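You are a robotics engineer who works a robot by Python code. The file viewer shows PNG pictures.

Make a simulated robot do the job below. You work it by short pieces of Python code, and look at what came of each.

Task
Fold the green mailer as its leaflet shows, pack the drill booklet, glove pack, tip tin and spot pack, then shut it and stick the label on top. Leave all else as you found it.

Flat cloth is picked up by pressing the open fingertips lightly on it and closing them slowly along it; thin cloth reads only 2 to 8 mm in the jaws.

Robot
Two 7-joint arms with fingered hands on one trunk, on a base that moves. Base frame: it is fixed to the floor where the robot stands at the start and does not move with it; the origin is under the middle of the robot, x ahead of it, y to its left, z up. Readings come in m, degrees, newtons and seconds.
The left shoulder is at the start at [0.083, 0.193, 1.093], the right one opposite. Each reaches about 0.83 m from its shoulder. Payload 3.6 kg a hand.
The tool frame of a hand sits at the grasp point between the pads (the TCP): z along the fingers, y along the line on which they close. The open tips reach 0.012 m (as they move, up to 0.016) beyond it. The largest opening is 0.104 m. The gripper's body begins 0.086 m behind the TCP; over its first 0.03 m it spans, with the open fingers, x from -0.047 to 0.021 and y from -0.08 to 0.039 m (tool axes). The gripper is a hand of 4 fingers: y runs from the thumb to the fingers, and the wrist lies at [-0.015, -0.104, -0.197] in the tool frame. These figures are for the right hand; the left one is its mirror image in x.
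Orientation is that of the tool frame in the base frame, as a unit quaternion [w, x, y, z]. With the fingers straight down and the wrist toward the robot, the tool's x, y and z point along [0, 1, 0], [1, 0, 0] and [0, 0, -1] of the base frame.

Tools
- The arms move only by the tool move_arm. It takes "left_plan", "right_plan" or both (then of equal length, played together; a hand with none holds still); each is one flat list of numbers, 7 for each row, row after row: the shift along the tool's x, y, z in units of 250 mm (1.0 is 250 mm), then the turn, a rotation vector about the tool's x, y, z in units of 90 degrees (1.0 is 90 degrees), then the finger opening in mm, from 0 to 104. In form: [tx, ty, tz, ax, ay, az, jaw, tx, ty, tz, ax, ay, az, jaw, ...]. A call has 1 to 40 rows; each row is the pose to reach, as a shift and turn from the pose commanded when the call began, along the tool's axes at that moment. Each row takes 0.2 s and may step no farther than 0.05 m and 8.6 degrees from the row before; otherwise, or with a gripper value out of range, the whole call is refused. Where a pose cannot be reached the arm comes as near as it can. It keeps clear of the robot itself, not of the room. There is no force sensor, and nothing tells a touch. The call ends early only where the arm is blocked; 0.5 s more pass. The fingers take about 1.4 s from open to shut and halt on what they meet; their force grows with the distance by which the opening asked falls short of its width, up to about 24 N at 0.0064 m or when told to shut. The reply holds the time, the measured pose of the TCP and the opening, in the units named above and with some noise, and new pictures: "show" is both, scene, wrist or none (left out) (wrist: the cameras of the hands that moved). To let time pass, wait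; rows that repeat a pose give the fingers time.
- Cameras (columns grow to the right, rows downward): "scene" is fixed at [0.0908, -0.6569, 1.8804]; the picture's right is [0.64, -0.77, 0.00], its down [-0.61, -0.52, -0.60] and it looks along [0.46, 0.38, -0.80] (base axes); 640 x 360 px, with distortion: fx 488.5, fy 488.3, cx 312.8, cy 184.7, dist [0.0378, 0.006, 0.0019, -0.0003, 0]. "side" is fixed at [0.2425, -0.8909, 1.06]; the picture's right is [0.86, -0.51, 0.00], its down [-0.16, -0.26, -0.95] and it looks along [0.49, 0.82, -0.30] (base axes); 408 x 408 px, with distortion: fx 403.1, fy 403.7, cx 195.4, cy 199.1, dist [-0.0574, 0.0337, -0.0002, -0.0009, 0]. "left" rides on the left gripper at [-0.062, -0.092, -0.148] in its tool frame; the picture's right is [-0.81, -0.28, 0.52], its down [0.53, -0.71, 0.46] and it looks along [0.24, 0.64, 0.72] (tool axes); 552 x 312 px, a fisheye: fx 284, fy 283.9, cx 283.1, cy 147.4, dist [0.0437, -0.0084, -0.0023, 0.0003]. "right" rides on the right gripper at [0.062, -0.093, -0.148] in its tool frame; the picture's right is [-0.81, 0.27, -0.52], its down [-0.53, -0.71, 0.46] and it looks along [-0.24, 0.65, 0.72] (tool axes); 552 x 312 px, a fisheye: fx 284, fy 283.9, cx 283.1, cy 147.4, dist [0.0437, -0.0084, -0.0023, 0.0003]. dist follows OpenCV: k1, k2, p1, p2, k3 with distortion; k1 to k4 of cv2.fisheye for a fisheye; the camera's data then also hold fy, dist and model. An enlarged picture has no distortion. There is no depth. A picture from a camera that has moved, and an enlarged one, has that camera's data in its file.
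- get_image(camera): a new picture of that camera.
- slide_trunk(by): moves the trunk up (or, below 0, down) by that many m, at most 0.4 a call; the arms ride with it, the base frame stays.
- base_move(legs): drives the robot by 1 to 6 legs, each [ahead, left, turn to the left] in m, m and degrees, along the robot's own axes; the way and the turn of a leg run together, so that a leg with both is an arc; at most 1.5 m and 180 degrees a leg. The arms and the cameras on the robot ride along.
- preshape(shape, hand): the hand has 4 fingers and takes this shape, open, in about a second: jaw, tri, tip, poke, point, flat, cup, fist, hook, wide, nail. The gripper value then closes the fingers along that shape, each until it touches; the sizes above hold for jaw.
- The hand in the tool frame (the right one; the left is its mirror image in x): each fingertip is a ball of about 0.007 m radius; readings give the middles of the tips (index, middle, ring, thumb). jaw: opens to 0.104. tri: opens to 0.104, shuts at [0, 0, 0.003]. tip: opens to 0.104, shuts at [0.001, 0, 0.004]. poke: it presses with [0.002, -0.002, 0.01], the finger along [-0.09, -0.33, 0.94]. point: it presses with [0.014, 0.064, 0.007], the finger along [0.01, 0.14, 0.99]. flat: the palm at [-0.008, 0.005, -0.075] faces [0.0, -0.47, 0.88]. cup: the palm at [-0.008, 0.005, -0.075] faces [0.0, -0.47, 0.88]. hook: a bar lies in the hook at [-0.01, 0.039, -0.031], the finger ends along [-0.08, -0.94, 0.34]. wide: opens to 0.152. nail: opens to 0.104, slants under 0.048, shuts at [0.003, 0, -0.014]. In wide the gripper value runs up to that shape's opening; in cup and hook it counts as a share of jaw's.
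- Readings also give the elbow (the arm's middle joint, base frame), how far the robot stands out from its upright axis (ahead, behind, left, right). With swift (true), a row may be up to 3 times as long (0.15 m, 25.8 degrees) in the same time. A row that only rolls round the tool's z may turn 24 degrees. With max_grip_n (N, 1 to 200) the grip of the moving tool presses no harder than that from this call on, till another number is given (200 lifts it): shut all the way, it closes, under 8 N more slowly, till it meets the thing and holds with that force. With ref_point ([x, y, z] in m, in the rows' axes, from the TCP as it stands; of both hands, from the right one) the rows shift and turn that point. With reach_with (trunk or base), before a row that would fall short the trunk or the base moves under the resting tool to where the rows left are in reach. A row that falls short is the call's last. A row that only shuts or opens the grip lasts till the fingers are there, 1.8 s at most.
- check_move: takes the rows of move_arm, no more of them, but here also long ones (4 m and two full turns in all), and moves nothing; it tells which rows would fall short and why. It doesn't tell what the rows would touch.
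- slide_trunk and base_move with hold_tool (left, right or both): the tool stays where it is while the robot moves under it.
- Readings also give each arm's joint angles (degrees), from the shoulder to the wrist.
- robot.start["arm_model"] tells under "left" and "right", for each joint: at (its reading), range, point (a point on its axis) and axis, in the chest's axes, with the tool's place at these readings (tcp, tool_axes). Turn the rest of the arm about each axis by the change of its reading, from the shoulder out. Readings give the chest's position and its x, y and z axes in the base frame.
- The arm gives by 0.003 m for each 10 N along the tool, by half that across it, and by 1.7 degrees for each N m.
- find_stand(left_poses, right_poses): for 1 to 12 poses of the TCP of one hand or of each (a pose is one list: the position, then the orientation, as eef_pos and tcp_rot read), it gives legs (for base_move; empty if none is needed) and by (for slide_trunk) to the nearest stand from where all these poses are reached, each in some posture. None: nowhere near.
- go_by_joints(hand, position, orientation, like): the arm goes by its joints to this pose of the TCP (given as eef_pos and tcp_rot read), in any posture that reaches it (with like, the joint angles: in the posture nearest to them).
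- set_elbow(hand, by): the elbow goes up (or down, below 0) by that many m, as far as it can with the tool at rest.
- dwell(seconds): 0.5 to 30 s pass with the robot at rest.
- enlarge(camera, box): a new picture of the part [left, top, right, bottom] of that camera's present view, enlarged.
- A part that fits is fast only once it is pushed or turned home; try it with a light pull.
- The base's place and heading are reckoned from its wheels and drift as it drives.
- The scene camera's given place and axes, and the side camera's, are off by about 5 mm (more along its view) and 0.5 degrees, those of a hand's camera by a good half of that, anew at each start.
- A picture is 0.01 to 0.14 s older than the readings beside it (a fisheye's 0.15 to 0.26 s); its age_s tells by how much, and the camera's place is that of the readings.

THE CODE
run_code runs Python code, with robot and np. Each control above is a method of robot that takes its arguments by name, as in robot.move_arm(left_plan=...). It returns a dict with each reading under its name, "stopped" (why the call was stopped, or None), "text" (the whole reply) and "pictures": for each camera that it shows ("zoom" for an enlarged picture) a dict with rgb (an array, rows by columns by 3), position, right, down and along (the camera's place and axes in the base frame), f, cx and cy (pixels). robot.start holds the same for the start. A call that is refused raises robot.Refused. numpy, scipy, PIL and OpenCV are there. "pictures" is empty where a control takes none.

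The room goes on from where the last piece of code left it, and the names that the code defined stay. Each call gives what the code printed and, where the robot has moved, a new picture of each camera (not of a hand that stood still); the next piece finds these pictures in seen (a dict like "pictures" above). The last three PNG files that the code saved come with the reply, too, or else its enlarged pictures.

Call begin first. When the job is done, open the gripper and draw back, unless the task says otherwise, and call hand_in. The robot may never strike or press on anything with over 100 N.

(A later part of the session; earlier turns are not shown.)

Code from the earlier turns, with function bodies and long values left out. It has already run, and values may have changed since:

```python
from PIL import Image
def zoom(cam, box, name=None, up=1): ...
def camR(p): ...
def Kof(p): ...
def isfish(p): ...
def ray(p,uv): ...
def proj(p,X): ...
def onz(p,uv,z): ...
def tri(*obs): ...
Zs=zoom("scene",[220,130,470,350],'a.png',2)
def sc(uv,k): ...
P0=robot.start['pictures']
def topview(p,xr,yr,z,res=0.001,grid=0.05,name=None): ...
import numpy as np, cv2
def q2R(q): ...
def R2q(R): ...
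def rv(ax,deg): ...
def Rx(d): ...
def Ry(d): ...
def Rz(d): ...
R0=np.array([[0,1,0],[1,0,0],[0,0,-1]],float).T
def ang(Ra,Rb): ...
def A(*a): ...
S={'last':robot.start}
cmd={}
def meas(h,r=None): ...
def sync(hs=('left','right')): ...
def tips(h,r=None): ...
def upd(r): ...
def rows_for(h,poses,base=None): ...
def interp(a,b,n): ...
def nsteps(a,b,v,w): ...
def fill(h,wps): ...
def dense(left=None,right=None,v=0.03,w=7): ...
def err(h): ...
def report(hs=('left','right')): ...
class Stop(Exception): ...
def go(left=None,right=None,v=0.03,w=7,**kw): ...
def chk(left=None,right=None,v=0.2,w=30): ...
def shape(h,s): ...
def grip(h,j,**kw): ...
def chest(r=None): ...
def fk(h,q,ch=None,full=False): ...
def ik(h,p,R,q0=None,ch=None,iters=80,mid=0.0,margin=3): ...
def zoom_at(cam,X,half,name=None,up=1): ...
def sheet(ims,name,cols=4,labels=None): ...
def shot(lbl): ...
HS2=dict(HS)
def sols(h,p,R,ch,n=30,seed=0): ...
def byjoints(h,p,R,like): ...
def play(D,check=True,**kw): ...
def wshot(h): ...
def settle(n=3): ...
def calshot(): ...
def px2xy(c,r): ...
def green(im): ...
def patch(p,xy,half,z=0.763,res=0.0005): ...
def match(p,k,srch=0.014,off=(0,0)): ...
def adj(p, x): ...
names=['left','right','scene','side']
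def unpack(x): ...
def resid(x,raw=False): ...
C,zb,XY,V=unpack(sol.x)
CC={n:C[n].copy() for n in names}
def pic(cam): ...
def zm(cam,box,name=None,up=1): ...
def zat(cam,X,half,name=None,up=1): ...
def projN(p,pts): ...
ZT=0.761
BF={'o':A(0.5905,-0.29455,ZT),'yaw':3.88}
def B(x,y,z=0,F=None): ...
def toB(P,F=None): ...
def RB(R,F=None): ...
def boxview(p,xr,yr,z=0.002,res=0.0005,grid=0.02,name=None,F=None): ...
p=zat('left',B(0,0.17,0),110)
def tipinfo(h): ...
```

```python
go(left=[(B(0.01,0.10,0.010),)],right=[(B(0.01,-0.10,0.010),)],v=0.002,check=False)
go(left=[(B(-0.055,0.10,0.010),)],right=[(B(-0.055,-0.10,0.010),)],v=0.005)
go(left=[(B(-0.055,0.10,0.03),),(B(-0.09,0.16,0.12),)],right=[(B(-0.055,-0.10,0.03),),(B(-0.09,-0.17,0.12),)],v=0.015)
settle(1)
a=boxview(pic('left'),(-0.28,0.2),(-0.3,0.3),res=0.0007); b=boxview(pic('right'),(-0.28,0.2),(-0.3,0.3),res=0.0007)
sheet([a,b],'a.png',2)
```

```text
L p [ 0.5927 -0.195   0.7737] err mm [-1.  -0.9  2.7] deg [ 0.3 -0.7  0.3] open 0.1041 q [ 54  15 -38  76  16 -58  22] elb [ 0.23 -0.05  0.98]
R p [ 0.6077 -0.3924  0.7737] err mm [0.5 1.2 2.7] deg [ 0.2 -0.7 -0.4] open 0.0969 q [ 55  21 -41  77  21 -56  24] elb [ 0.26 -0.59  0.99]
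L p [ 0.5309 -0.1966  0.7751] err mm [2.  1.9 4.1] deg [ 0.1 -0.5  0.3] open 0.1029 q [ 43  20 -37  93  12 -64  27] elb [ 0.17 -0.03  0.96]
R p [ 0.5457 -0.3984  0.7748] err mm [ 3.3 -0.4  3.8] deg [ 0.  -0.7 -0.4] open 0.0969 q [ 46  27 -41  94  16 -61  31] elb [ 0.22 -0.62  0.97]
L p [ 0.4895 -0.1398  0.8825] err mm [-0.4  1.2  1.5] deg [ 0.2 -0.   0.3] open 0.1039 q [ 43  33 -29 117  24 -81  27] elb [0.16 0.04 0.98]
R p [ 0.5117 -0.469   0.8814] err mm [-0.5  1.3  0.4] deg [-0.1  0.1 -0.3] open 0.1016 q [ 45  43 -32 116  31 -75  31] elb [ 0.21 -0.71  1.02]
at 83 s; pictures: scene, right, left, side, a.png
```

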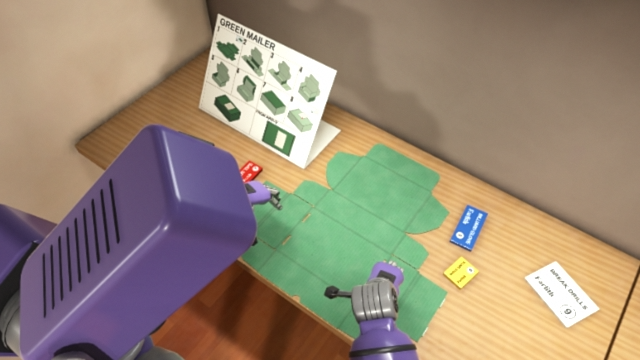

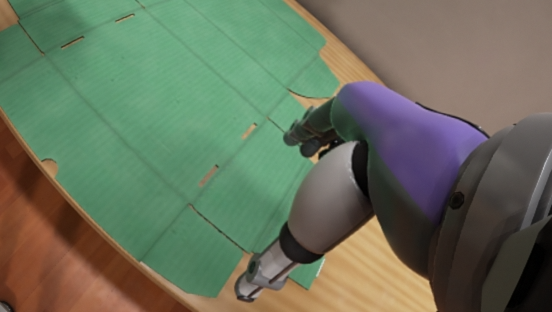

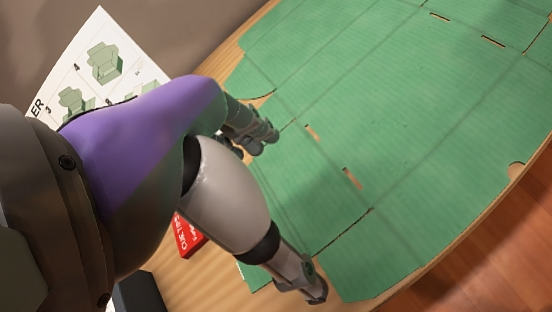

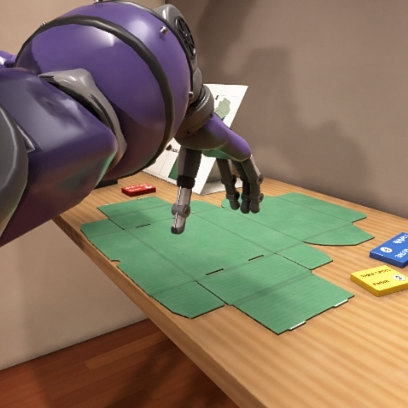

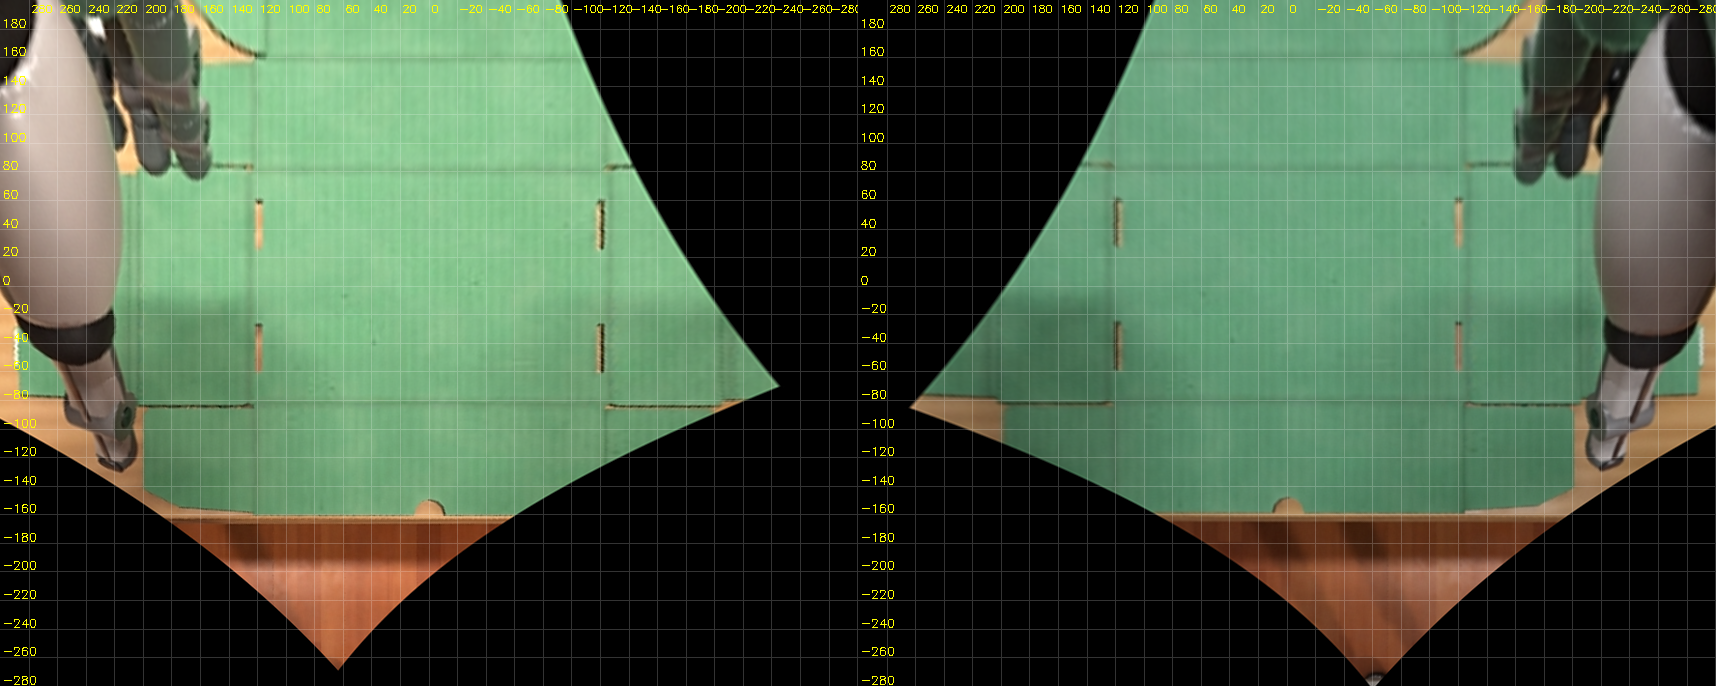

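```python
def at(X,R,pt,j=None): return (np.array(X)-R@np.array(pt),R,j)
def ft(h,i): return np.array(S['last'][h+'_fingertips'][i])
Rp=RB(Ry(6)@R0)
mL,mR=ft('left',1),ft('right',1)
go(left=[at(B(0.093,0.232,0.05),Rp,mL),at(B(0.093,0.232,0.016),Rp,mL)],right=[at(B(0.093,-0.232,0.05),Rp,mR),at(B(0.093,-0.232,0.016),Rp,mR)],v=0.02)
for z in (0.011,0.009,0.007,0.006):
    go(left=[at(B(0.093,0.232,z),Rp,mL)],right=[at(B(0.093,-0.232,z),Rp,mR)],v=0.002,quiet=True,check=False)
    for h in cmd: print(round(z*1000),h[0],np.round(err(h)[0],1),np.round(err(h)[1],1),tipinfo(h))
go(left=[at(B(0.065,0.232,z),Rp,mL)],right=[at(B(0.065,-0.232,z),Rp,mR)],v=0.002)
for h in cmd: print(tipinfo(h))
a=boxview(pic('left'),(-0.28,0.2),(-0.3,0.3),res=0.0007); b=boxview(pic('scene'),(-0.28,0.2),(-0.3,0.3),res=0.0007)
sheet([a,b],'a.png',2)
```

```text
L p [ 0.6128 -0.0728  0.787 ] err mm [ 1.8 -1.7  0.7] deg [ 0.3 -0.1  0.1] open 0.1039 q [ 59  21 -30  67  23 -63  19] elb [ 0.24 -0.01  1.  ]
R p [ 0.6417 -0.5128  0.7869] err mm [ 1.8 -0.3  0.3] deg [-0.   0.1 -0.1] open 0.1016 q [ 61  27 -35  67  30 -61  20] elb [ 0.29 -0.62  1.01]
11 l [0.8 1.5 0.6] [ 0.3 -0.2 -0. ] tipsZ [11.6 11.9 14.9 24.7] local [ 58.3   3.4  58.1   3.2  60.5   0.1 -59.4   2.2]
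11 r [ 1.  -0.9  1.9] [-0.   0.1 -0.1] tipsZ [13.8 12.9 16.6 27.1] local [ 58.5   2.5  59.1   3.4  59.7  -0.4 -59.4   1.7]
9 l [0.1 0.3 0.3] [ 0.3 -0.2 -0. ] tipsZ [ 9.3  9.6 12.6 22.4] local [ 58.3   3.4  58.1   3.2  60.5   0.1 -59.4   2.2]
9 r [-0.   0.1 -0.1] [-0.   0.1 -0.1] tipsZ [ 9.8  8.9 12.6 23.1] local [ 58.5   2.5  59.1   3.4  59.7  -0.4 -59.4   1.7]
7 l [1.5 1.2 1.4] [ 0.3 -0.2 -0. ] tipsZ [ 8.4  8.7 11.7 21.5] local [ 58.3   3.4  58.1   3.2  60.5   0.1 -59.4   2.2]
7 r [ 0.1  0.4 -0.1] [-0.  -0.1 -0.1] tipsZ [ 8.   7.  10.8 20.9] local [ 58.5   2.5  59.1   3.4  59.7  -0.4 -59.4   1.7]
6 l [0.4 0.9 1.8] [ 0.3 -0.2 -0. ] tipsZ [ 7.8  8.1 11.1 20.9] local [ 58.3   3.4  58.1   3.2  60.5   0.1 -59.4   2.2]
6 r [0.3 0.4 0.6] [ 0.  -0.2  0. ] tipsZ [ 7.8  6.8 10.5 20.5] local [ 58.5   2.5  59.1   3.4  59.7  -0.4 -59.4   1.7]
L p [ 0.5835 -0.0737  0.7774] err mm [ 0.5 -0.8  1.1] deg [ 0.2 -0.3  0.2] open 0.1039 q [ 53  23 -29  76  22 -65  22] elb [ 0.22 -0.    0.99]
R p [ 0.6132 -0.515   0.7774] err mm [ 1.2 -0.6  0.8] deg [ 0.  -0.3 -0.1] open 0.1018 q [ 55  30 -34  76  28 -62  24] elb [ 0.26 -0.64  1.  ]
tipsZ [ 7.2  7.7 10.4 20.4] local [ 58.7   3.4  60.3   2.8  60.5   0.1 -58.8   1.8]
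tipsZ [ 7.5  7.2 10.9 20.6] local [ 58.8   3.1  59.1   3.4  59.7  -0.4 -59.4   1.7]
at 91 s; pictures: scene, right, left, side, a.png
```

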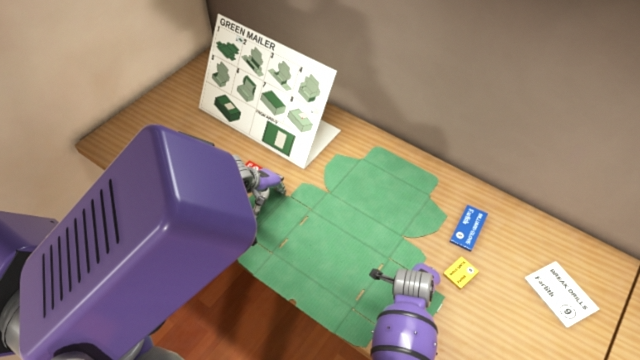

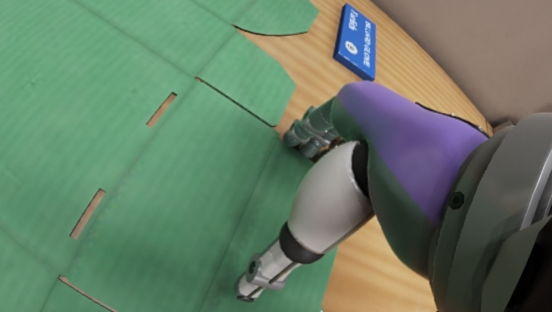

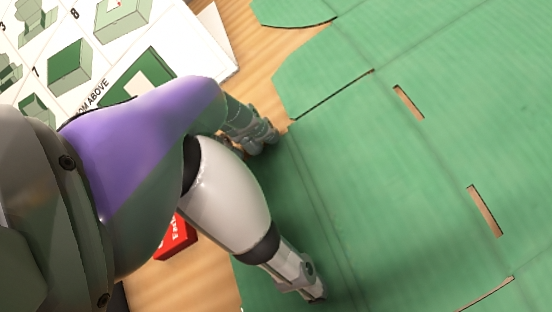

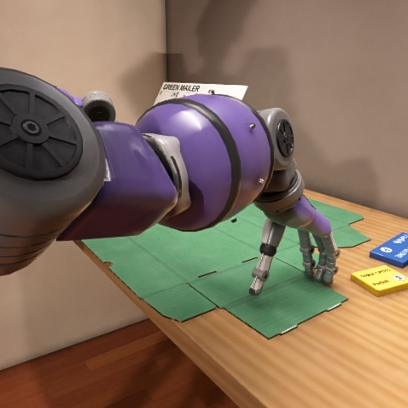

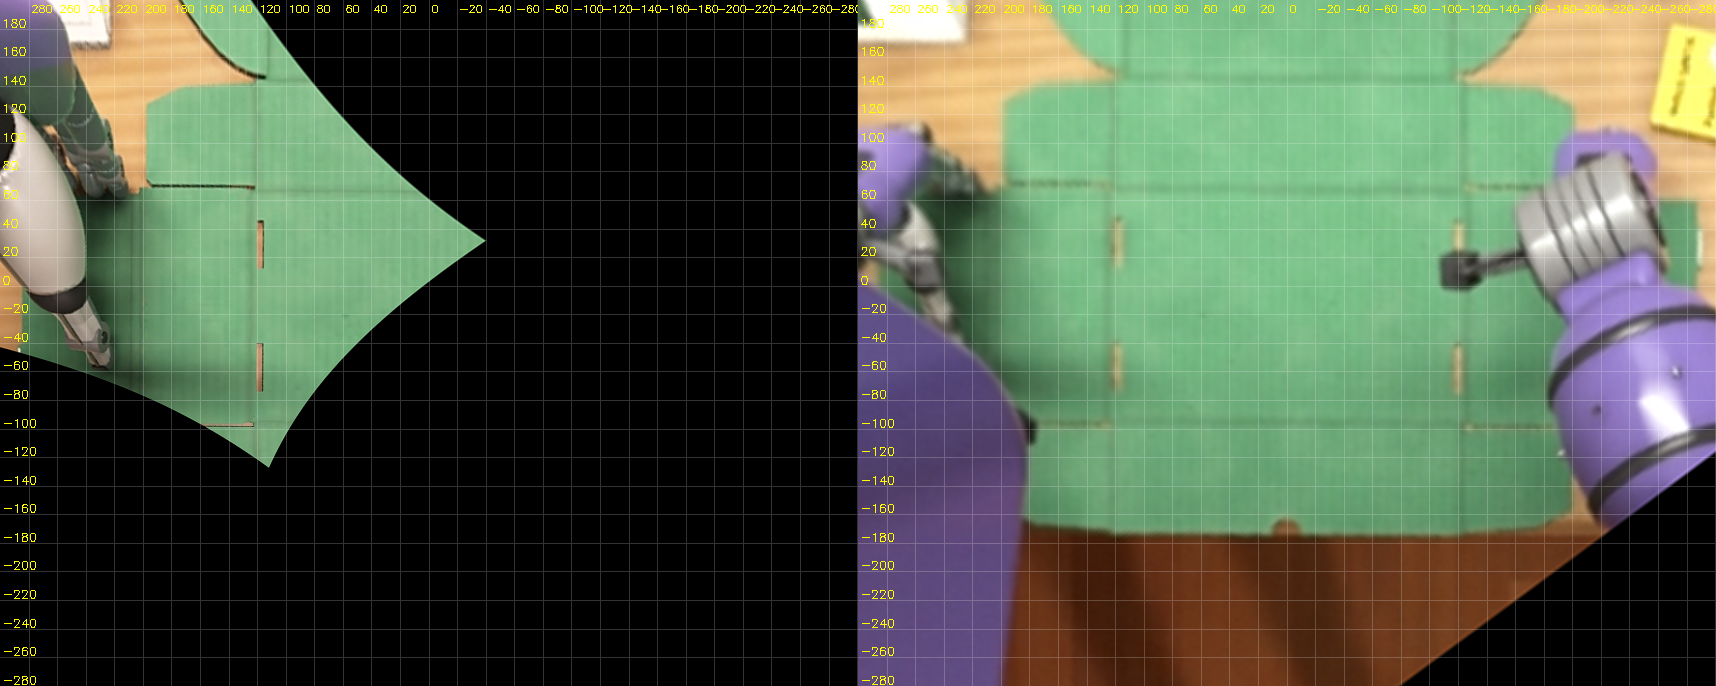

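```python
go(left=[at(B(0.010,0.232,0.0065),Rp,mL)],right=[at(B(0.010,-0.232,0.0065),Rp,mR)],v=0.004)
go(left=[at(B(0.014,0.232,0.0075),Rp,mL),at(B(0.014,0.232,0.04),Rp,mL),(B(-0.13,0.16,0.12),RB(Rz(-12)@R0))],right=[at(B(0.014,-0.232,0.0075),Rp,mR),at(B(0.014,-0.232,0.04),Rp,mR),(B(-0.13,-0.17,0.12),RB(Rz(12)@R0))],v=0.015)
settle(1)
TF={'o':BF['o'].copy(),'yaw':BF['yaw']}   # table frame = the blank's first frame
a=boxview(pic('left'),(-0.28,0.2),(-0.3,0.3),res=0.0007); b=boxview(pic('right'),(-0.28,0.2),(-0.3,0.3),res=0.0007)
sheet([a,b],'a.png',2)
```

```text
L p [ 0.5298 -0.0764  0.7787] err mm [1.6 0.3 1.9] deg [ 0.1 -0.6  0.1] open 0.1039 q [ 44  29 -28  91  21 -68  27] elb [0.17 0.02 0.97]
R p [ 0.5568 -0.5165  0.7774] err mm [-0.3  1.6  0.3] deg [-0.  -0.2 -0.3] open 0.1015 q [ 46  36 -34  91  26 -65  31] elb [ 0.22 -0.67  1.  ]
L p [ 0.45   -0.144   0.8811] err mm [ 0.  -0.3  0.1] deg [ 0.2 -0.2  0.3] open 0.1033 q [ 37  35 -28 125  23 -83  30] elb [0.13 0.05 0.98]
R p [ 0.4739 -0.4738  0.881 ] err mm [ 1.6 -0.8  0. ] deg [-0.1  0.2 -0.2] open 0.1013 q [ 38  46 -30 125  29 -76  35] elb [ 0.18 -0.72  1.02]
at 98 s; pictures: scene, right, left, side, a.png
```

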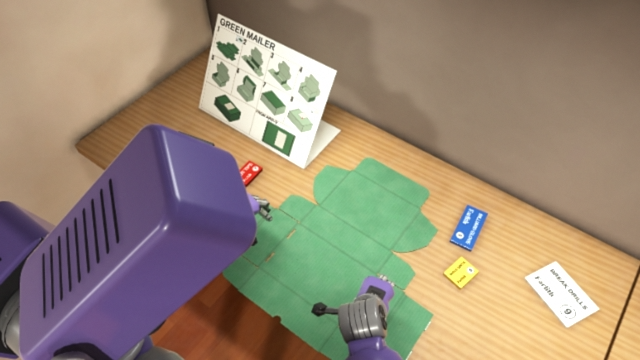

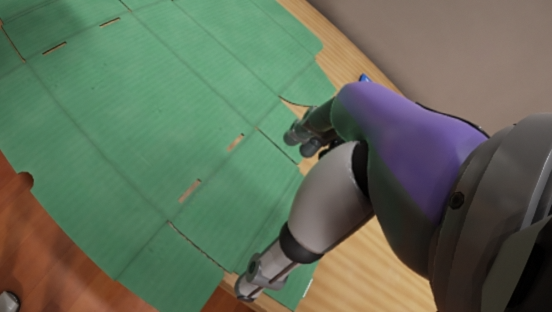

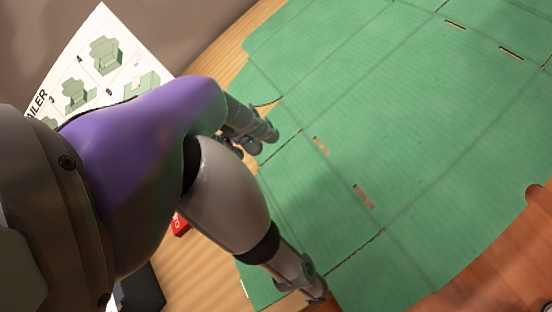

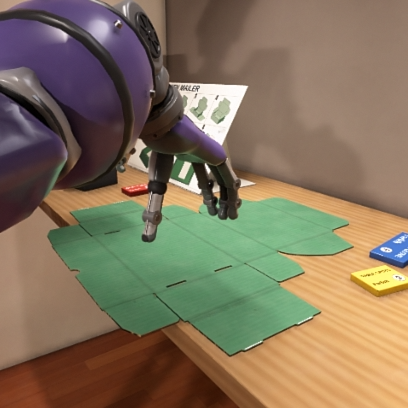

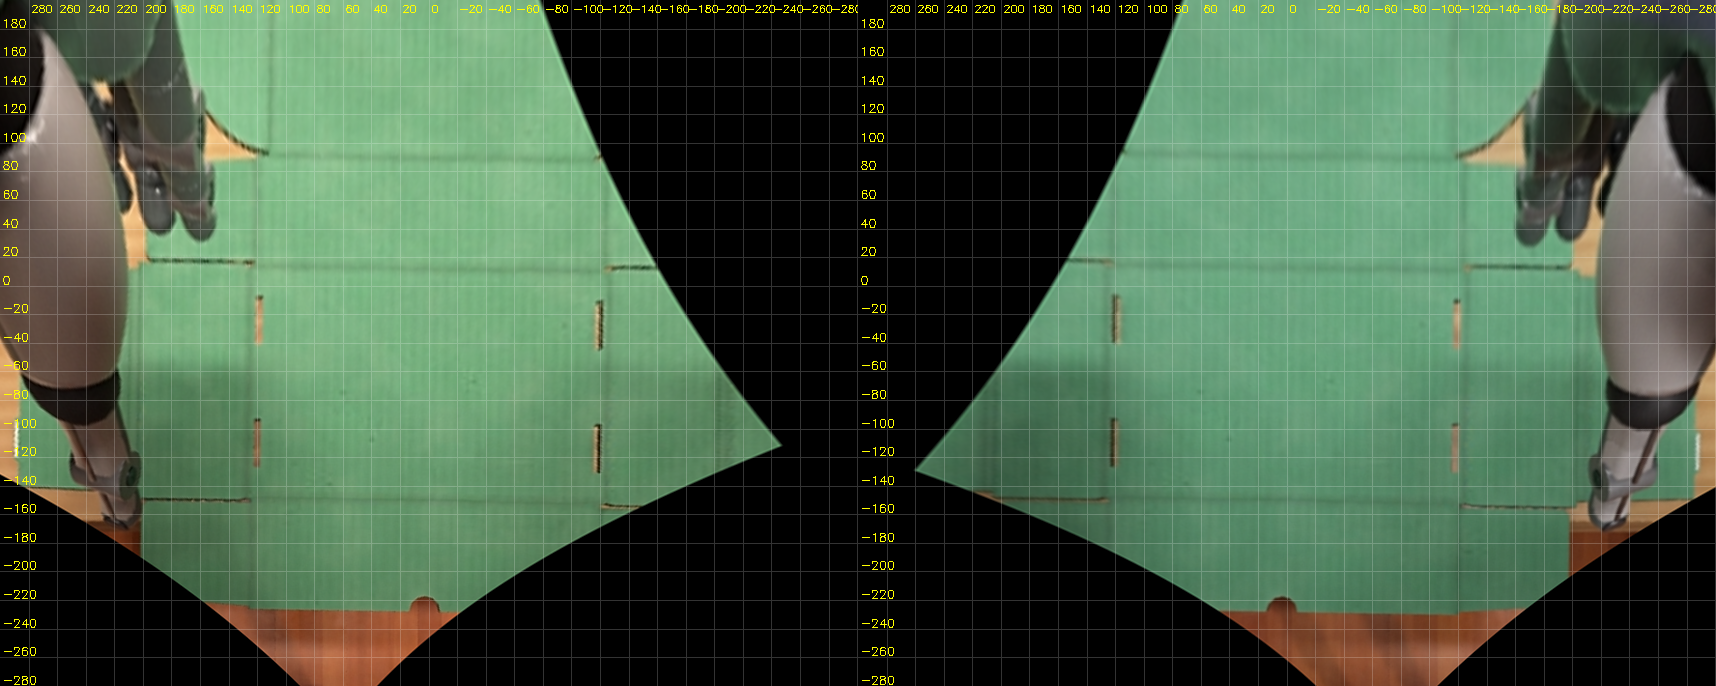

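```python
def toolview(p,P,R,x=-0.008,yr=(-0.16,0.13),zr=(-0.21,0.03),res=0.0005,tp=None):
    ys=np.arange(yr[0],yr[1],res); zs=np.arange(zr[0],zr[1],res); Z,Yy=np.meshgrid(zs,ys,indexing='ij')
    pts=np.c_[np.full(Z.size,x),Yy.ravel(),Z.ravel()]@R.T+P
    uv=projN(p,pts).reshape(Z.shape+(2,)).astype(np.float32); im=cv2.remap(p['rgb'],uv[...,0],uv[...,1],cv2.INTER_CUBIC); ov=im.copy()
    for z in np.arange(np.ceil(zr[0]/0.02)*0.02,zr[1],0.02):
        r=int(round((z-zr[0])/res)); cv2.line(ov,(0,r),(im.shape[1],r),(255,255,255),1)
        for t in (im,ov): cv2.putText(t,'%d'%round(z*1000),(2,r-2),0,0.4,(255,255,0),1)
    for y in np.arange(np.ceil(yr[0]/0.02)*0.02,yr[1],0.02):
        c=int(round((y-yr[0])/res)); cv2.line(ov,(c,0),(c,im.shape[0]),(255,255,255),1)
        for t in (im,ov): cv2.putText(t,'%d'%round(y*1000),(c+2,im.shape[0]-4),0,0.35,(255,255,0),1)
    im=cv2.addWeighted(im,0.75,ov,0.25,0)
    if tp is not None:
        for t in tp: cv2.circle(im,(int((t[1]-yr[0])/res),int((t[2]-zr[0])/res)),int(0.007/res),(255,0,0),1)
    return im
L=['jaw104','jaw50','jaw0','nail45','point_o','flat_o','poke_o','hook_o','wide_o']
ims=[toolview(HS2[k][0],*meas('right',HS2[k][1]),tp=HS2[k][1]['right_fingertips']) for k in L]
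sheet(ims,'a.png',3,L)
```

```text
at 98 s; pictures: a.png
```

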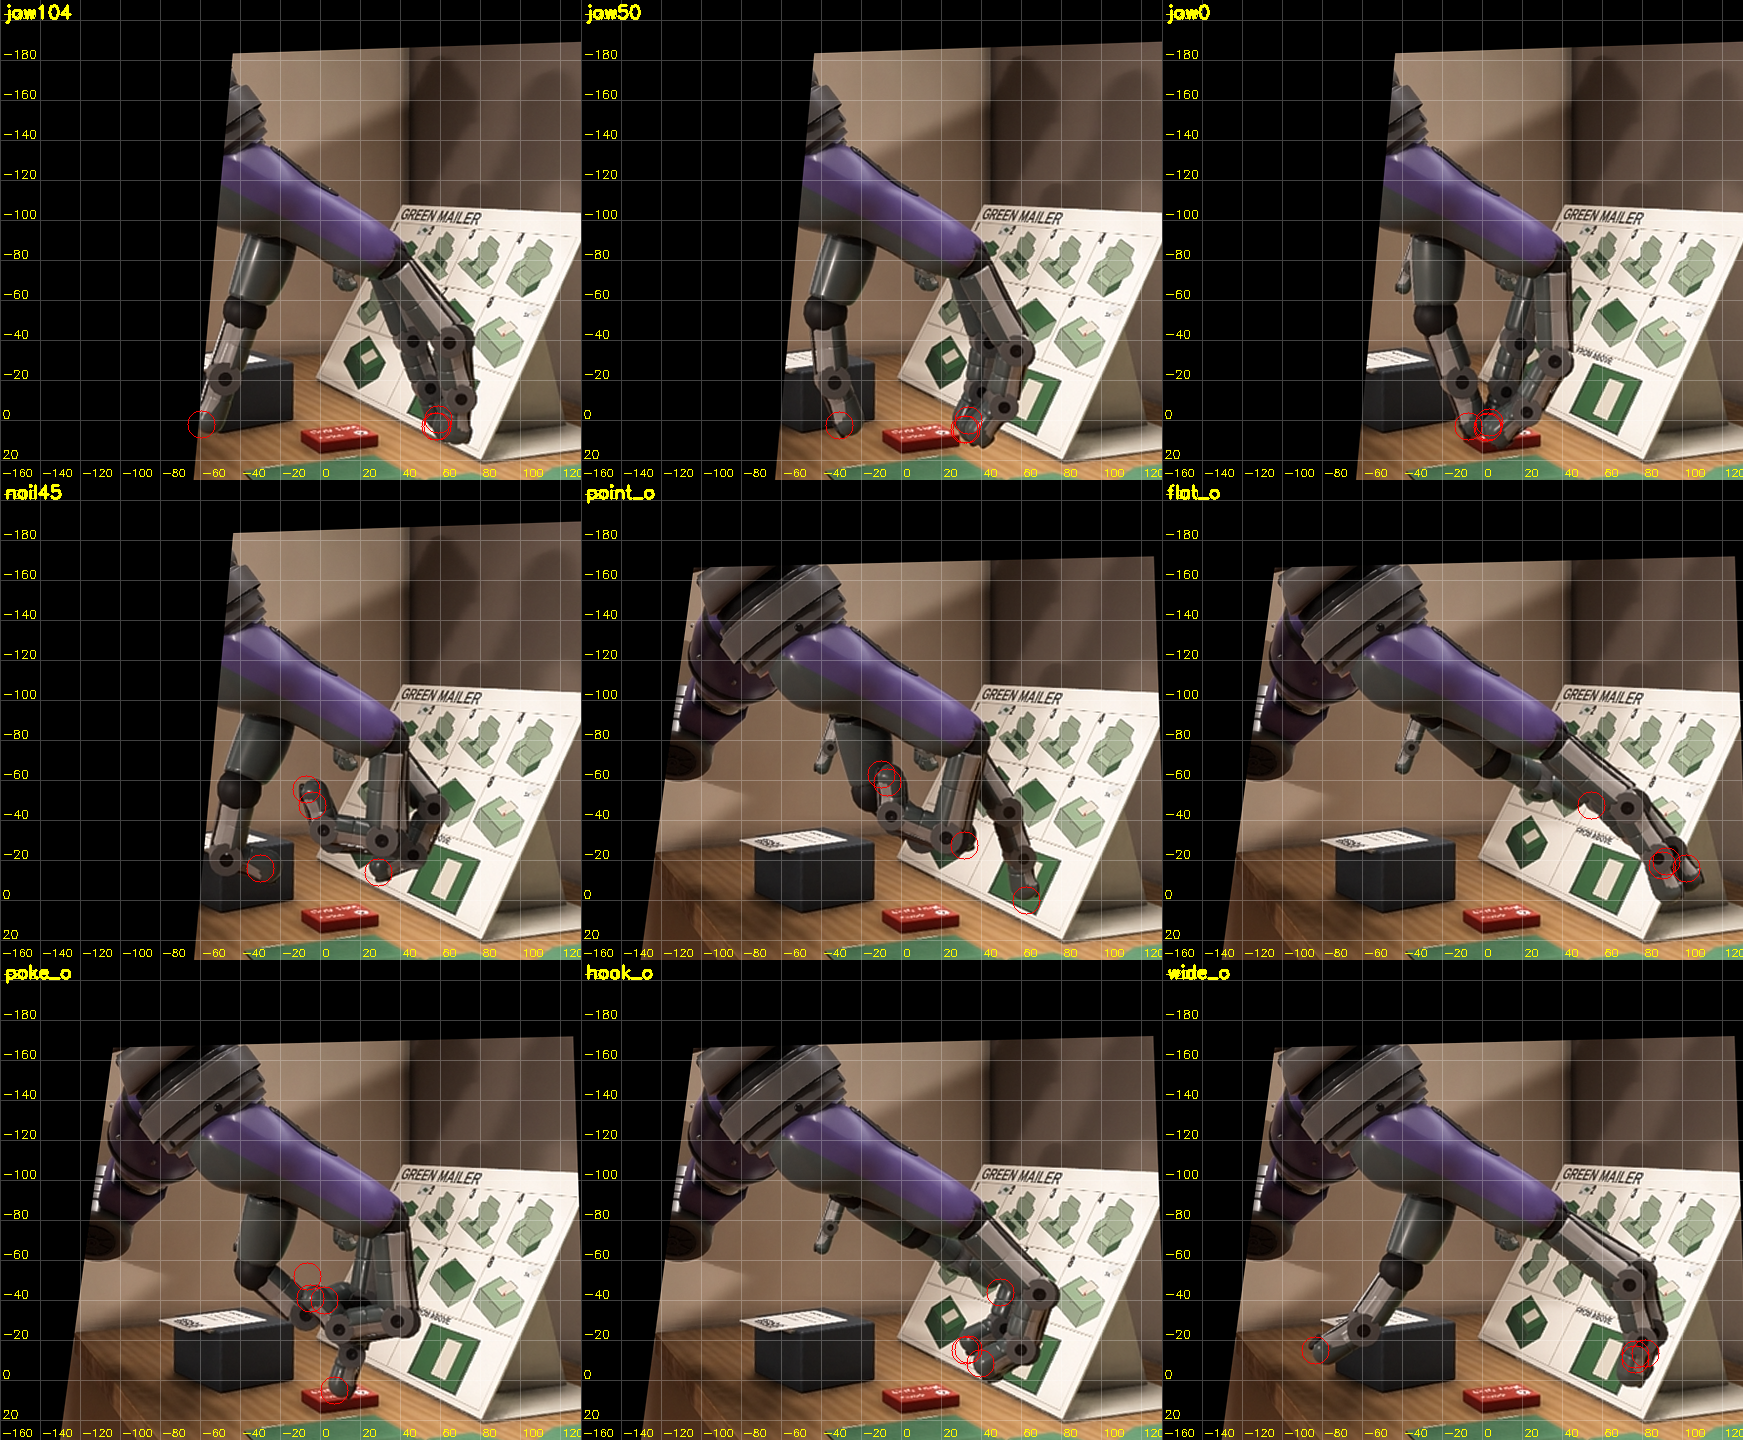

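```python
src2=r'''
# ---------- box model (mm, flat coords) ----------
def mir(P,sx=1,sy=1): return [(x*sx,y*sy) for x,y in P]
PAN={}
PAN['base']=(None,None,None,[(-80.5,-124),(80.5,-124),(80.5,124),(-80.5,124)])
PAN['F']=('base',(-80.5,0),(-1,0),[(-80.5,-122),(-159,-122),(-159,-11),(-151,-8),(-148,0),(-151,8),(-159,11),(-159,122),(-80.5,122)])
PAN['K']=('base',(80.5,0),(1,0),[(80.5,-122),(159,-122),(159,122),(80.5,122)])
PAN['lid']=('K',(159,0),(1,0),[(159,-114.5),(318.5,-114.5),(318.5,114.5),(159,114.5)])
PAN['tuck']=('lid',(318.5,0),(1,0),[(318.5,-110),(372,-110),(385,-105),(391,-91),(391,91),(385,105),(372,110),(318.5,110)])
ear=[(84,122),(84,195),(88,199),(142,199),(154,174),(157,122)]
dust=[(161.5,114.5),(164,127),(172,141),(190,159),(210,173),(230,183.5),(288,183.5),(311,114.5)]
for s,n in ((1,'L'),(-1,'R')):
    PAN['eF'+n]=('F',(0,122*s),(0,s),mir(ear,-1,s)); PAN['eK'+n]=('K',(0,122*s),(0,s),mir(ear,1,s))
    PAN['d'+n]=('lid',(0,114.5*s),(0,s),mir(dust,1,s))
    PAN['S'+n]=('base',(0,124*s),(0,s),mir([(-82.5,124),(-82.5,203.5),(82.5,203.5),(82.5,124)],1,s))
    PAN['P'+n]=('S'+n,(0,203.5*s),(0,s),mir([(-78.5,203.5),(-78.5,209.5),(78.5,209.5),(78.5,203.5)],1,s))
    PAN['I'+n]=('P'+n,(0,209.5*s),(0,s),mir([(-78.5,209.5),(-76,286.5),(-56,286.5),(-56,290),(-29,290),(-29,286.5),(29,286.5),(29,290),(56,290),(56,286.5),(76,286.5),(78.5,209.5)],1,s))
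ANG={k:0. for k in PAN}
def panT(an=None,F=None):
    an=dict(ANG,**(an or {})); F=F or BF; T={}
    for k,(par,hp,n,poly) in PAN.items():
        if par is None:
            R=Rz(F['yaw'])@F.get('tilt',np.eye(3)); T[k]=(R,F['o']+R@A(0,0,0.0012))
        else:
            Rh=rv(np.cross([n[0],n[1],0],[0,0,1]),an[k]); h=A(hp[0],hp[1],0)/1000; Rp_,tp=T[par]
            T[k]=(Rp_@Rh,tp+Rp_@(h-Rh@h))
    return T
def PP(k,x,y,z=0,an=None,F=None):
    R,t=panT(an,F)[k]; return R@A(x,y,z)/1000+t
def polys(an=None,F=None):
    T=panT(an,F); return {k:np.c_[np.array(PAN[k][3])/1000,np.zeros(len(PAN[k][3]))]@T[k][0].T+T[k][1] for k in PAN}
def overlay(p,an=None,F=None,up=2,name=None,only=None,hands=(),col=(255,0,255)):
    im=cv2.resize(p['rgb'],None,fx=up,fy=up,interpolation=cv2.INTER_CUBIC)
    for k,P in polys(an,F).items():
        if only is not None and k not in only: continue
        Q=np.vstack([np.linspace(P[i],P[(i+1)%len(P)],8) for i in range(len(P))])
        ok=((Q-p['position'])@np.array(p['along']))>0.02
        uv=(projN(p,Q)+0.5)*up-0.5
        for i in range(len(Q)-1):
            if ok[i] and ok[i+1] and np.abs(uv[i:i+2]).max()<8000: cv2.line(im,tuple(np.round(uv[i]*8).astype(int)),tuple(np.round(uv[i+1]*8).astype(int)),col,1,cv2.LINE_AA,3)
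    for h in hands:
        Cc,rr,nm=handW(h,*meas(h),S['last'][h+'_shape'],S['last'][h+'_opening']*1000)
        uv=(projN(p,Cc)+0.5)*up; d=np.linalg.norm(Cc-p['position'],axis=1)
        for u,r_,dd in zip(uv,rr,d): cv2.circle(im,tuple(np.round(u).astype(int)),int(r_/dd*p['f']*up),(255,255,0),1)
    if name: Image.fromarray(im).save(name)
    return im
# ---------- hand model (right hand, mm): per finger PIP, DIP, tip ; thumb MCP, IP, tip
MCP={'i':(11,26,-80),'m':(-10,33,-78),'r':(-32,28,-80),'t':(3,-25,-90)}
curlM=[(-10,28,-29),(-10,2,-31),(-9,-4,-47)]; curlR=[(-29,22,-34),(-26,-2,-38),(-25,-7,-55)]
HM={'jaw':{104:{'i':[(9,47,-38),(7,55,-15),(6,58,3)],'m':[(-10,62,-38),(-11,66,-12),(-11,59,4)],'r':[(-30,54,-39),(-29,60,-16),(-28,60,0)],'t':[(2,-38,-53),(1,-48,-20),(0,-59,2)]},
 50:{'i':[(9,37,-36),(7,37,-13),(6,33,4)],'m':[(-10,52,-34),(-11,47,-8),(-11,32,4)],'r':[(-30,44,-36),(-28,41,-13),(-27,34,0)],'t':[(2,-38,-53),(1,-34,-19),(0,-32,3)]},
 0:{'i':[(9,20,-36),(7,13,-13),(5,5,3)],'m':[(-10,36,-29),(-11,22,-5),(-11,5,4)],'r':[(-30,28,-33),(-28,17,-11),(-27,5,1)],'t':[(2,-24,-52),(1,-11,-19),(0,-8,3)]}},
 'tip':{104:{'i':[(7,47,-38),(3,53,-15),(0,55,4)],'m':curlM,'r':curlR,'t':[(2,-38,-53),(1,-47,-19),(2,-55,4)]},
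 50:{'i':[(7,37,-36),(3,37,-13),(0,32,4)],'m':curlM,'r':curlR,'t':[(2,-38,-53),(1,-34,-19),(0,-32,3)]},
 0:{'i':[(7,20,-36),(3,13,-13),(1,6,4)],'m':curlM,'r':curlR,'t':[(2,-24,-52),(1,-11,-19),(0,-8,3)]}},
 'nail':{104:{'i':[(7,47,-38),(3,53,-15),(0,55,4)],'m':curlM,'r':curlR,'t':[(2,-38,-53),(1,-47,-19),(2,-55,4)]},
 45:{'i':[(7,55,-45),(3,46,-21),(1,29,-14)],'m':curlM,'r':curlR,'t':[(2,-41,-54),(1,-48,-20),(1,-30,-15)]},
 0:{'i':[(7,38,-36),(4,23,-17),(3,5,-13)],'m':curlM,'r':curlR,'t':[(2,-30,-53),(2,-26,-19),(2,-8,-14)]}},
 'point':{0:{'i':[(12,53,-43),(13,61,-19),(14,64,0)],'m':[(-10,22,-30),(-10,-4,-39),(-10,-7,-58)],'r':[(-29,16,-35),(-26,-8,-44),(-25,-10,-63)],'t':[(12,-18,-55),(16,10,-38),(18,32,-27)]}},
 'poke':{0:{'i':[(7,25,-35),(3,14,-12),(1,7,5)],'m':[(-10,38,-29),(-10,10,-27),(-9,-5,-41)],'r':[(-29,28,-33),(-26,3,-33),(-25,-6,-51)],'t':[(6,-35,-54),(9,-10,-32),(10,2,-40)]}},
 'flat':{0:{'i':[(11,62,-50),(11,81,-34),(11,92,-19)],'m':[(-10,70,-48),(-10,91,-31),(-10,102,-16)],'r':[(-32,62,-48),(-32,80,-32),(-32,90,-17)],'t':[(22,6,-68),(36,34,-55),(44,55,-47)]}},
 'hook':{0:{'i':[(10,56,-46),(9,50,-22),(9,33,-15)],'m':[(-10,66,-44),(-10,57,-15),(-10,40,-8)],'r':[(-30,56,-46),(-29,49,-22),(-28,32,-15)],'t':[(24,4,-68),(40,30,-53),(49,50,-44)]}},
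 'wide':{0:{'i':[(9,62,-50),(7,77,-31),(6,82,-13)],'m':[(-10,73,-53),(-11,81,-27),(-11,77,-10)],'r':[(-30,66,-50),(-29,76,-28),(-28,77,-13)],'t':[(2,-40,-53),(1,-60,-25),(1,-83,-15)]}},
 'fist':{0:{'i':[(9,24,-34),(7,0,-37),(6,-6,-55)],'m':[(-10,28,-29),(-10,0,-33),(-10,-8,-52)],'r':curlR,'t':[(12,-20,-55),(18,0,-30),(21,19,-19)]}}}
HM['tri']={k:dict(v,r=curlR) for k,v in HM['jaw'].items()}
_hc={}
def handL(h,sh,op):
    key=(h,sh,round(op))
    if key in _hc: return _hc[key]
    M=HM[sh]; ks=sorted(M); caps=[]
    for f in 'imrt':
        arr=np.array([M[k][f] for k in ks],float)
        J=arr[0] if len(ks)==1 else np.array([[np.interp(op,ks,arr[:,a,b]) for b in range(3)] for a in range(3)])
        ch=np.vstack([MCP[f],J]); rad=(14,11,8.5,7) if f=='t' else (9.5,9,8,7)
        for a in range(3): caps.append((ch[a],ch[a+1],rad[a],rad[a+1],f+str(a)))
    for x in (4,-11,-29): caps.append(((x,-40,-113),(x*1.1,24,-87),19,13,'palm'))
    caps+=[((-15,-58,-138),(-15,-104,-197),37,45,'wrist'),((62,-93,-148),(25,-70,-145),19,8,'cam')]
    Cc=[];rr=[];nm=[]
    for a,b,r1,r2,n in caps:
        a=np.array(a,float);b=np.array(b,float); m=max(2,int(np.ceil(np.linalg.norm(b-a)/(0.6*min(r1,r2))))+1)
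        for t in np.linspace(0,1,m): Cc.append(a+(b-a)*t); rr.append(r1+(r2-r1)*t); nm.append(n)
    Cc=np.array(Cc)/1000
    if h=='left': Cc[:,0]*=-1
    _hc[key]=(Cc,np.array(rr)/1000,np.array(nm)); return _hc[key]
def handW(h,P,R,sh,op):
    Cc,rr,nm=handL(h,sh,op); return Cc@R.T+P,rr,nm
def dpoly(Q,poly):
    poly=np.array(poly,float)/1000; a=poly; b=np.roll(poly,-1,0); ab=b-a; q=Q[:,None,:2]
    t=np.clip(((q-a)*ab).sum(-1)/(ab**2).sum(-1),0,1); d=np.linalg.norm(q-a-t[...,None]*ab,axis=-1).min(1)
    cr=((a[:,1]>q[...,1])!=(b[:,1]>q[...,1]))&(q[...,0]<a[:,0]+(q[...,1]-a[:,1])*ab[:,0]/np.where(ab[:,1]==0,1e-9,ab[:,1]))
    d=np.where(cr.sum(1)%2==1,0,d); return np.hypot(d,Q[:,2])
def clear(h,P,R,sh,op,an=None,F=None,T=None):
    Cc,rr,nm=handW(h,P,R,sh,op); T=T or panT(an,F); out={}
    for k in PAN:
        d=dpoly((Cc-T[k][1])@T[k][0],PAN[k][3])-rr-0.001; i=d.argmin(); out[k]=(round(d[i]*1000,1),nm[i])
    Q=toB(Cc,TF); d=np.hypot(np.maximum(0,-0.162-Q[:,0]),np.maximum(Q[:,2],np.maximum(0,-0.03-Q[:,2])))-rr; i=d.argmin(); out['table']=(round(d[i]*1000,1),nm[i])
    return out
def near(c,lim=12): return ' '.join('%s:%.0f(%s)'%(k,v[0],v[1]) for k,v in c.items() if v[0]<lim)
def hh(l,r):
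    a,ra,na=handW('left',*l); b,rb,nb=handW('right',*r); d=np.linalg.norm(a[:,None]-b[None],axis=-1)-ra[:,None]-rb[None]; i,j=np.unravel_index(d.argmin(),d.shape); return round(d[i,j]*1000),str(na[i]),str(nb[j])
def sketch(hands,an=None,F=None,view='side',res=0.001,W=560,H=440,c=None):
    F=F or BF; im=np.full((H,W,3),255,np.uint8)
    ax={'side':((1,0,0),(0,0,-1),(0,0,0.12)),'front':((0,-1,0),(0,0,-1),(0,0,0.12)),'top':((0,-1,0),(-1,0,0),(0.02,0,0))}[view]
    c=np.array(c if c is not None else ax[2]); M=np.array(ax[:2],float)
    f=lambda X:np.round((toB(X,F)-c)@M.T/res+[W/2,H/2]).astype(np.int32)
    for k,P in polys(an,F).items(): cv2.polylines(im,[f(P)],True,(0,140,0),1,cv2.LINE_AA)
    for h,(P,R,sh,op) in hands.items():
        Cc,rr,nm=handW(h,P,R,sh,op)
        for u,r_ in zip(f(Cc),rr): cv2.circle(im,tuple(int(x) for x in u),int(r_/res),(220,0,0) if h=='left' else (0,0,220),1,cv2.LINE_AA)
    return im
def views3(hands,an=None,F=None,**k): return [sketch(hands,an,F,v,**k) for v in ('side','front','top')]
'''
open('lib2.py','w').write(src2); exec(src2)
BF={'o':B(-0.0685,0.001,0,TF),'yaw':TF['yaw']-0.85}
sheet([overlay(pic('left'),up=1.5),overlay(pic('right'),up=1.5),overlay(pic('side'),up=2,hands=['right'])],'a.png',2)
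```

```text
at 98 s; pictures: a.png
```

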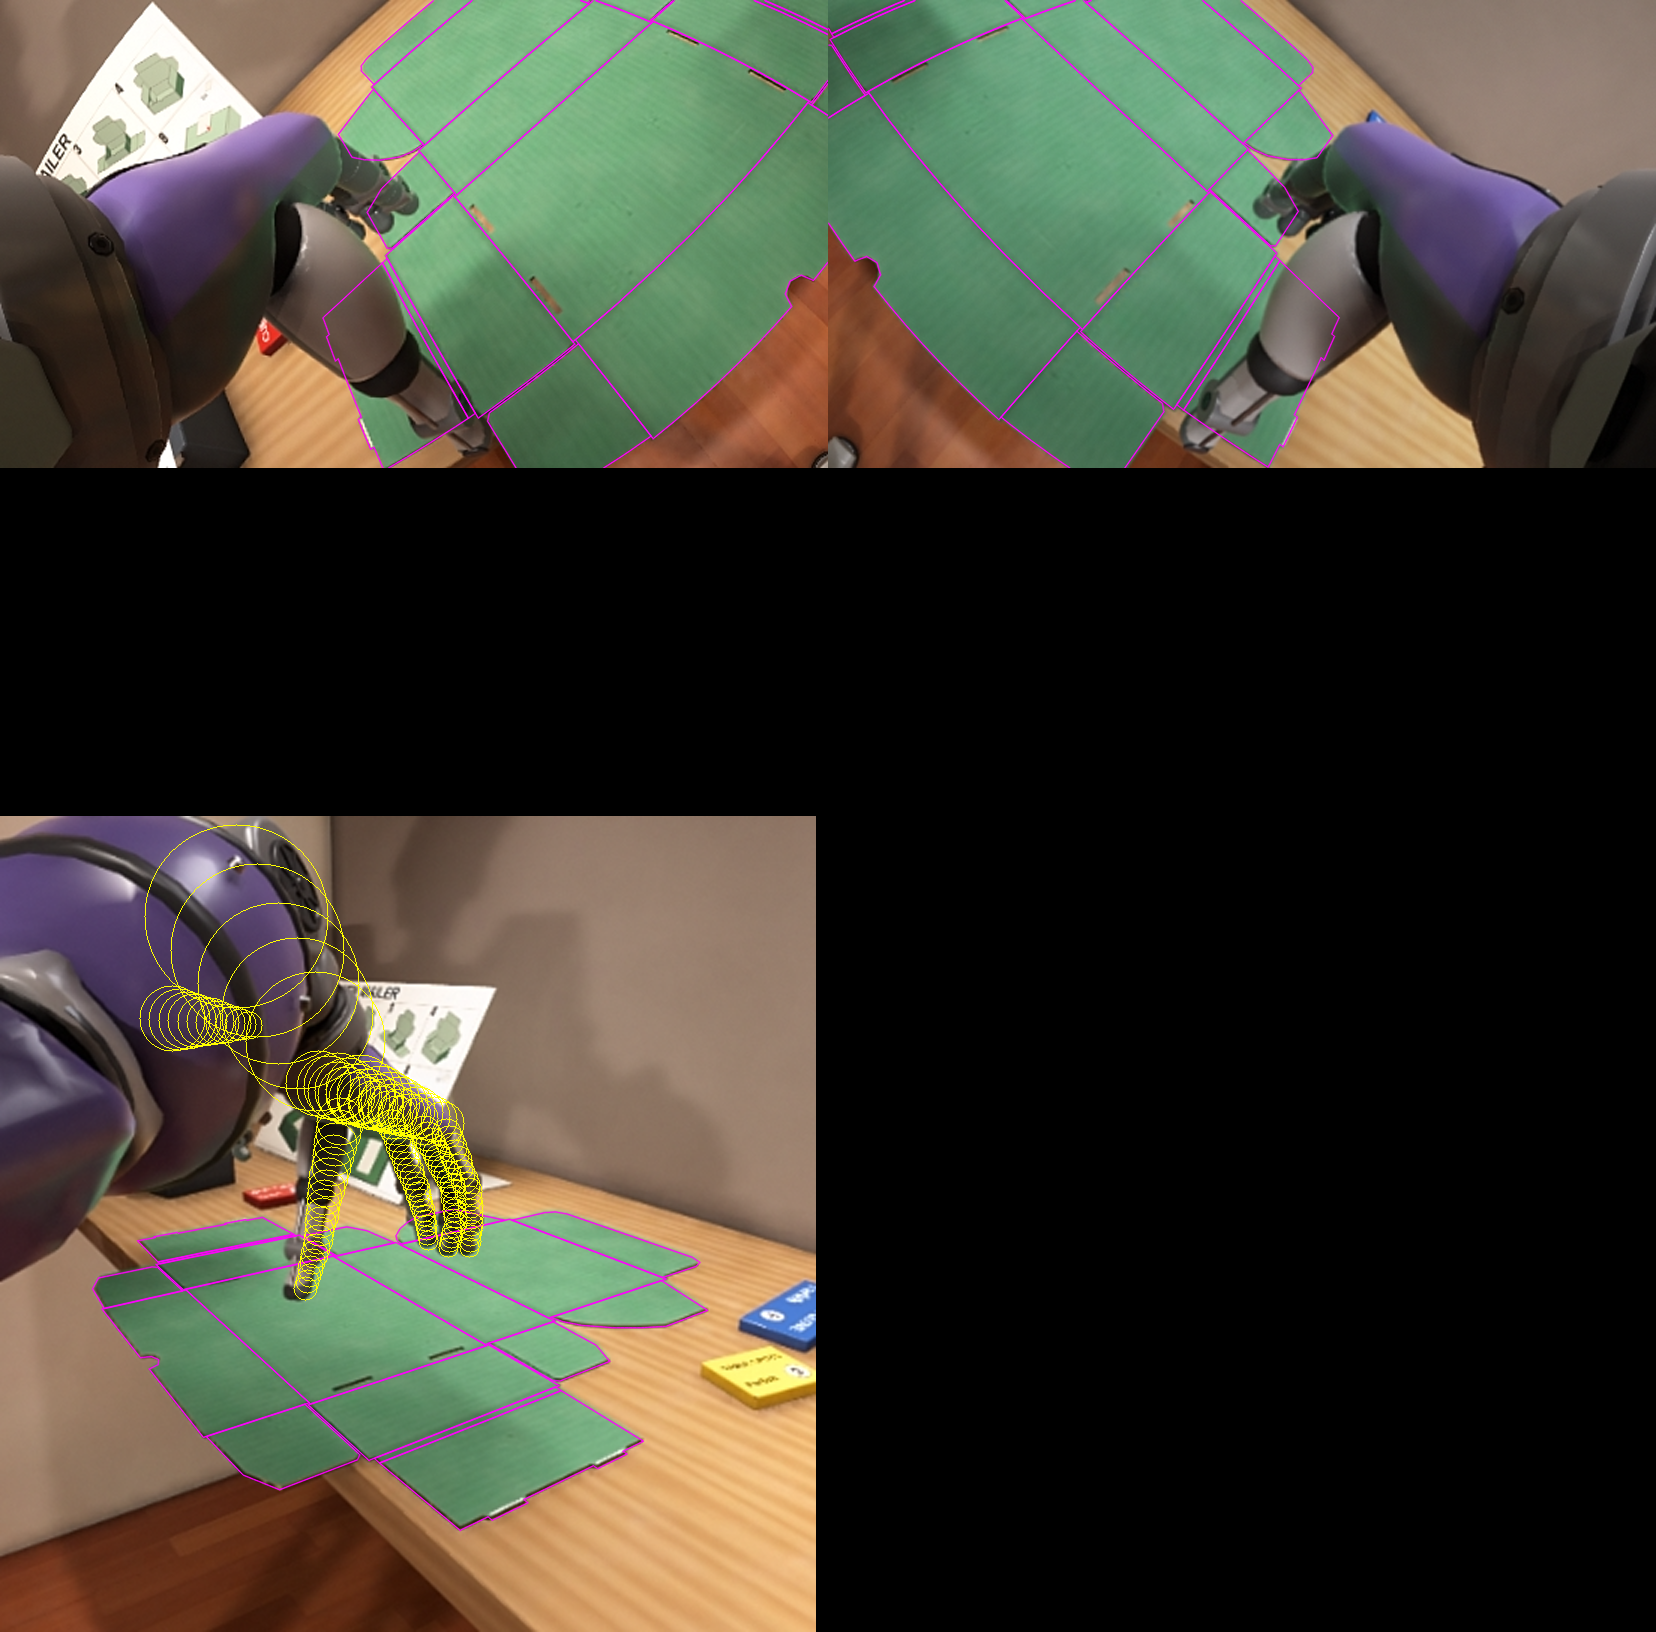

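```python
RL=RB(Rz(-80)@R0); PL=B(-0.005,0.035,0.013)
midflat=A(-0.010,0.102,-0.016)
def pushF(th,r=60,y=-55,off=8,pitch=None):
    X=PP('F',-80.5-r,y,-off,{'F':th}); pt=np.interp(th,[0,60,130],[-38,-30,0]) if pitch is None else pitch
    return at(X,RB(Rz(22)@Ry(pt)@R0),midflat)
for th in (0,20,45,70,90,110,130):
    P,R,_=pushF(th); an={'F':th}
    q,e=ik('right',P,R)
    print(th,'R',near(clear('right',P,R,'flat',0,an)),'| L',near(clear('left',PL,RL,'jaw',104,an)),hh((PL,RL,'jaw',104),(P,R,'flat',0)),np.round(q),round(e,4))
ims=[]
for th in (0,125): ims+=views3({'left':(PL,RL,'jaw',104),'right':(*pushF(th)[:2],'flat',0)},{'F':th},res=0.0013)
sheet(ims,'a.png',3)
print(ik('left',PL,RL))
```

```text
0 R F:-6(m1) | L base:-0(m2) table:2(m2) (130, 'i2', 'm2') [-14.  -4.  -1.  91. -52.  27.  39.] 0.0
20 R F:-1(m1) | L base:-0(m2) table:2(m2) (127, 'i1', 'm2') [-17.   1.  -6. 101. -56.  17.  47.] 0.0001
45 R F:0(m2) | L base:-0(m2) table:2(m2) (115, 'i1', 'm2') [-16.  14. -17. 110. -53.  -1.  53.] 0.0002
70 R F:-0(m2) | L base:-0(m2) table:2(m2) (95, 'i0', 'm2') [ -8.  30. -30. 120. -37. -24.  50.] 0.0
90 R F:0(m2) | L base:-0(m2) table:2(m2) (77, 'i0', 'm2') [  4.  38. -38. 127. -19. -42.  44.] 0.0
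110 R F:0(m2) | L base:-0(m2) table:2(m2) (59, 'i0', 'm2') [ 15.  40. -41. 129.  -4. -57.  39.] 0.0
130 R F:0(m2) | L base:-0(m2) F:5(t1) table:2(m2) (44, 'i1', 'm2') [ 26.  38. -43. 127.   9. -69.  36.] 0.0
(array([ 62.3055,  20.8852, -51.8756,  72.0168,  71.0187, -62.186 , -52.8264]), 1.5887856805095215e-05)
at 98 s; pictures: a.png
```

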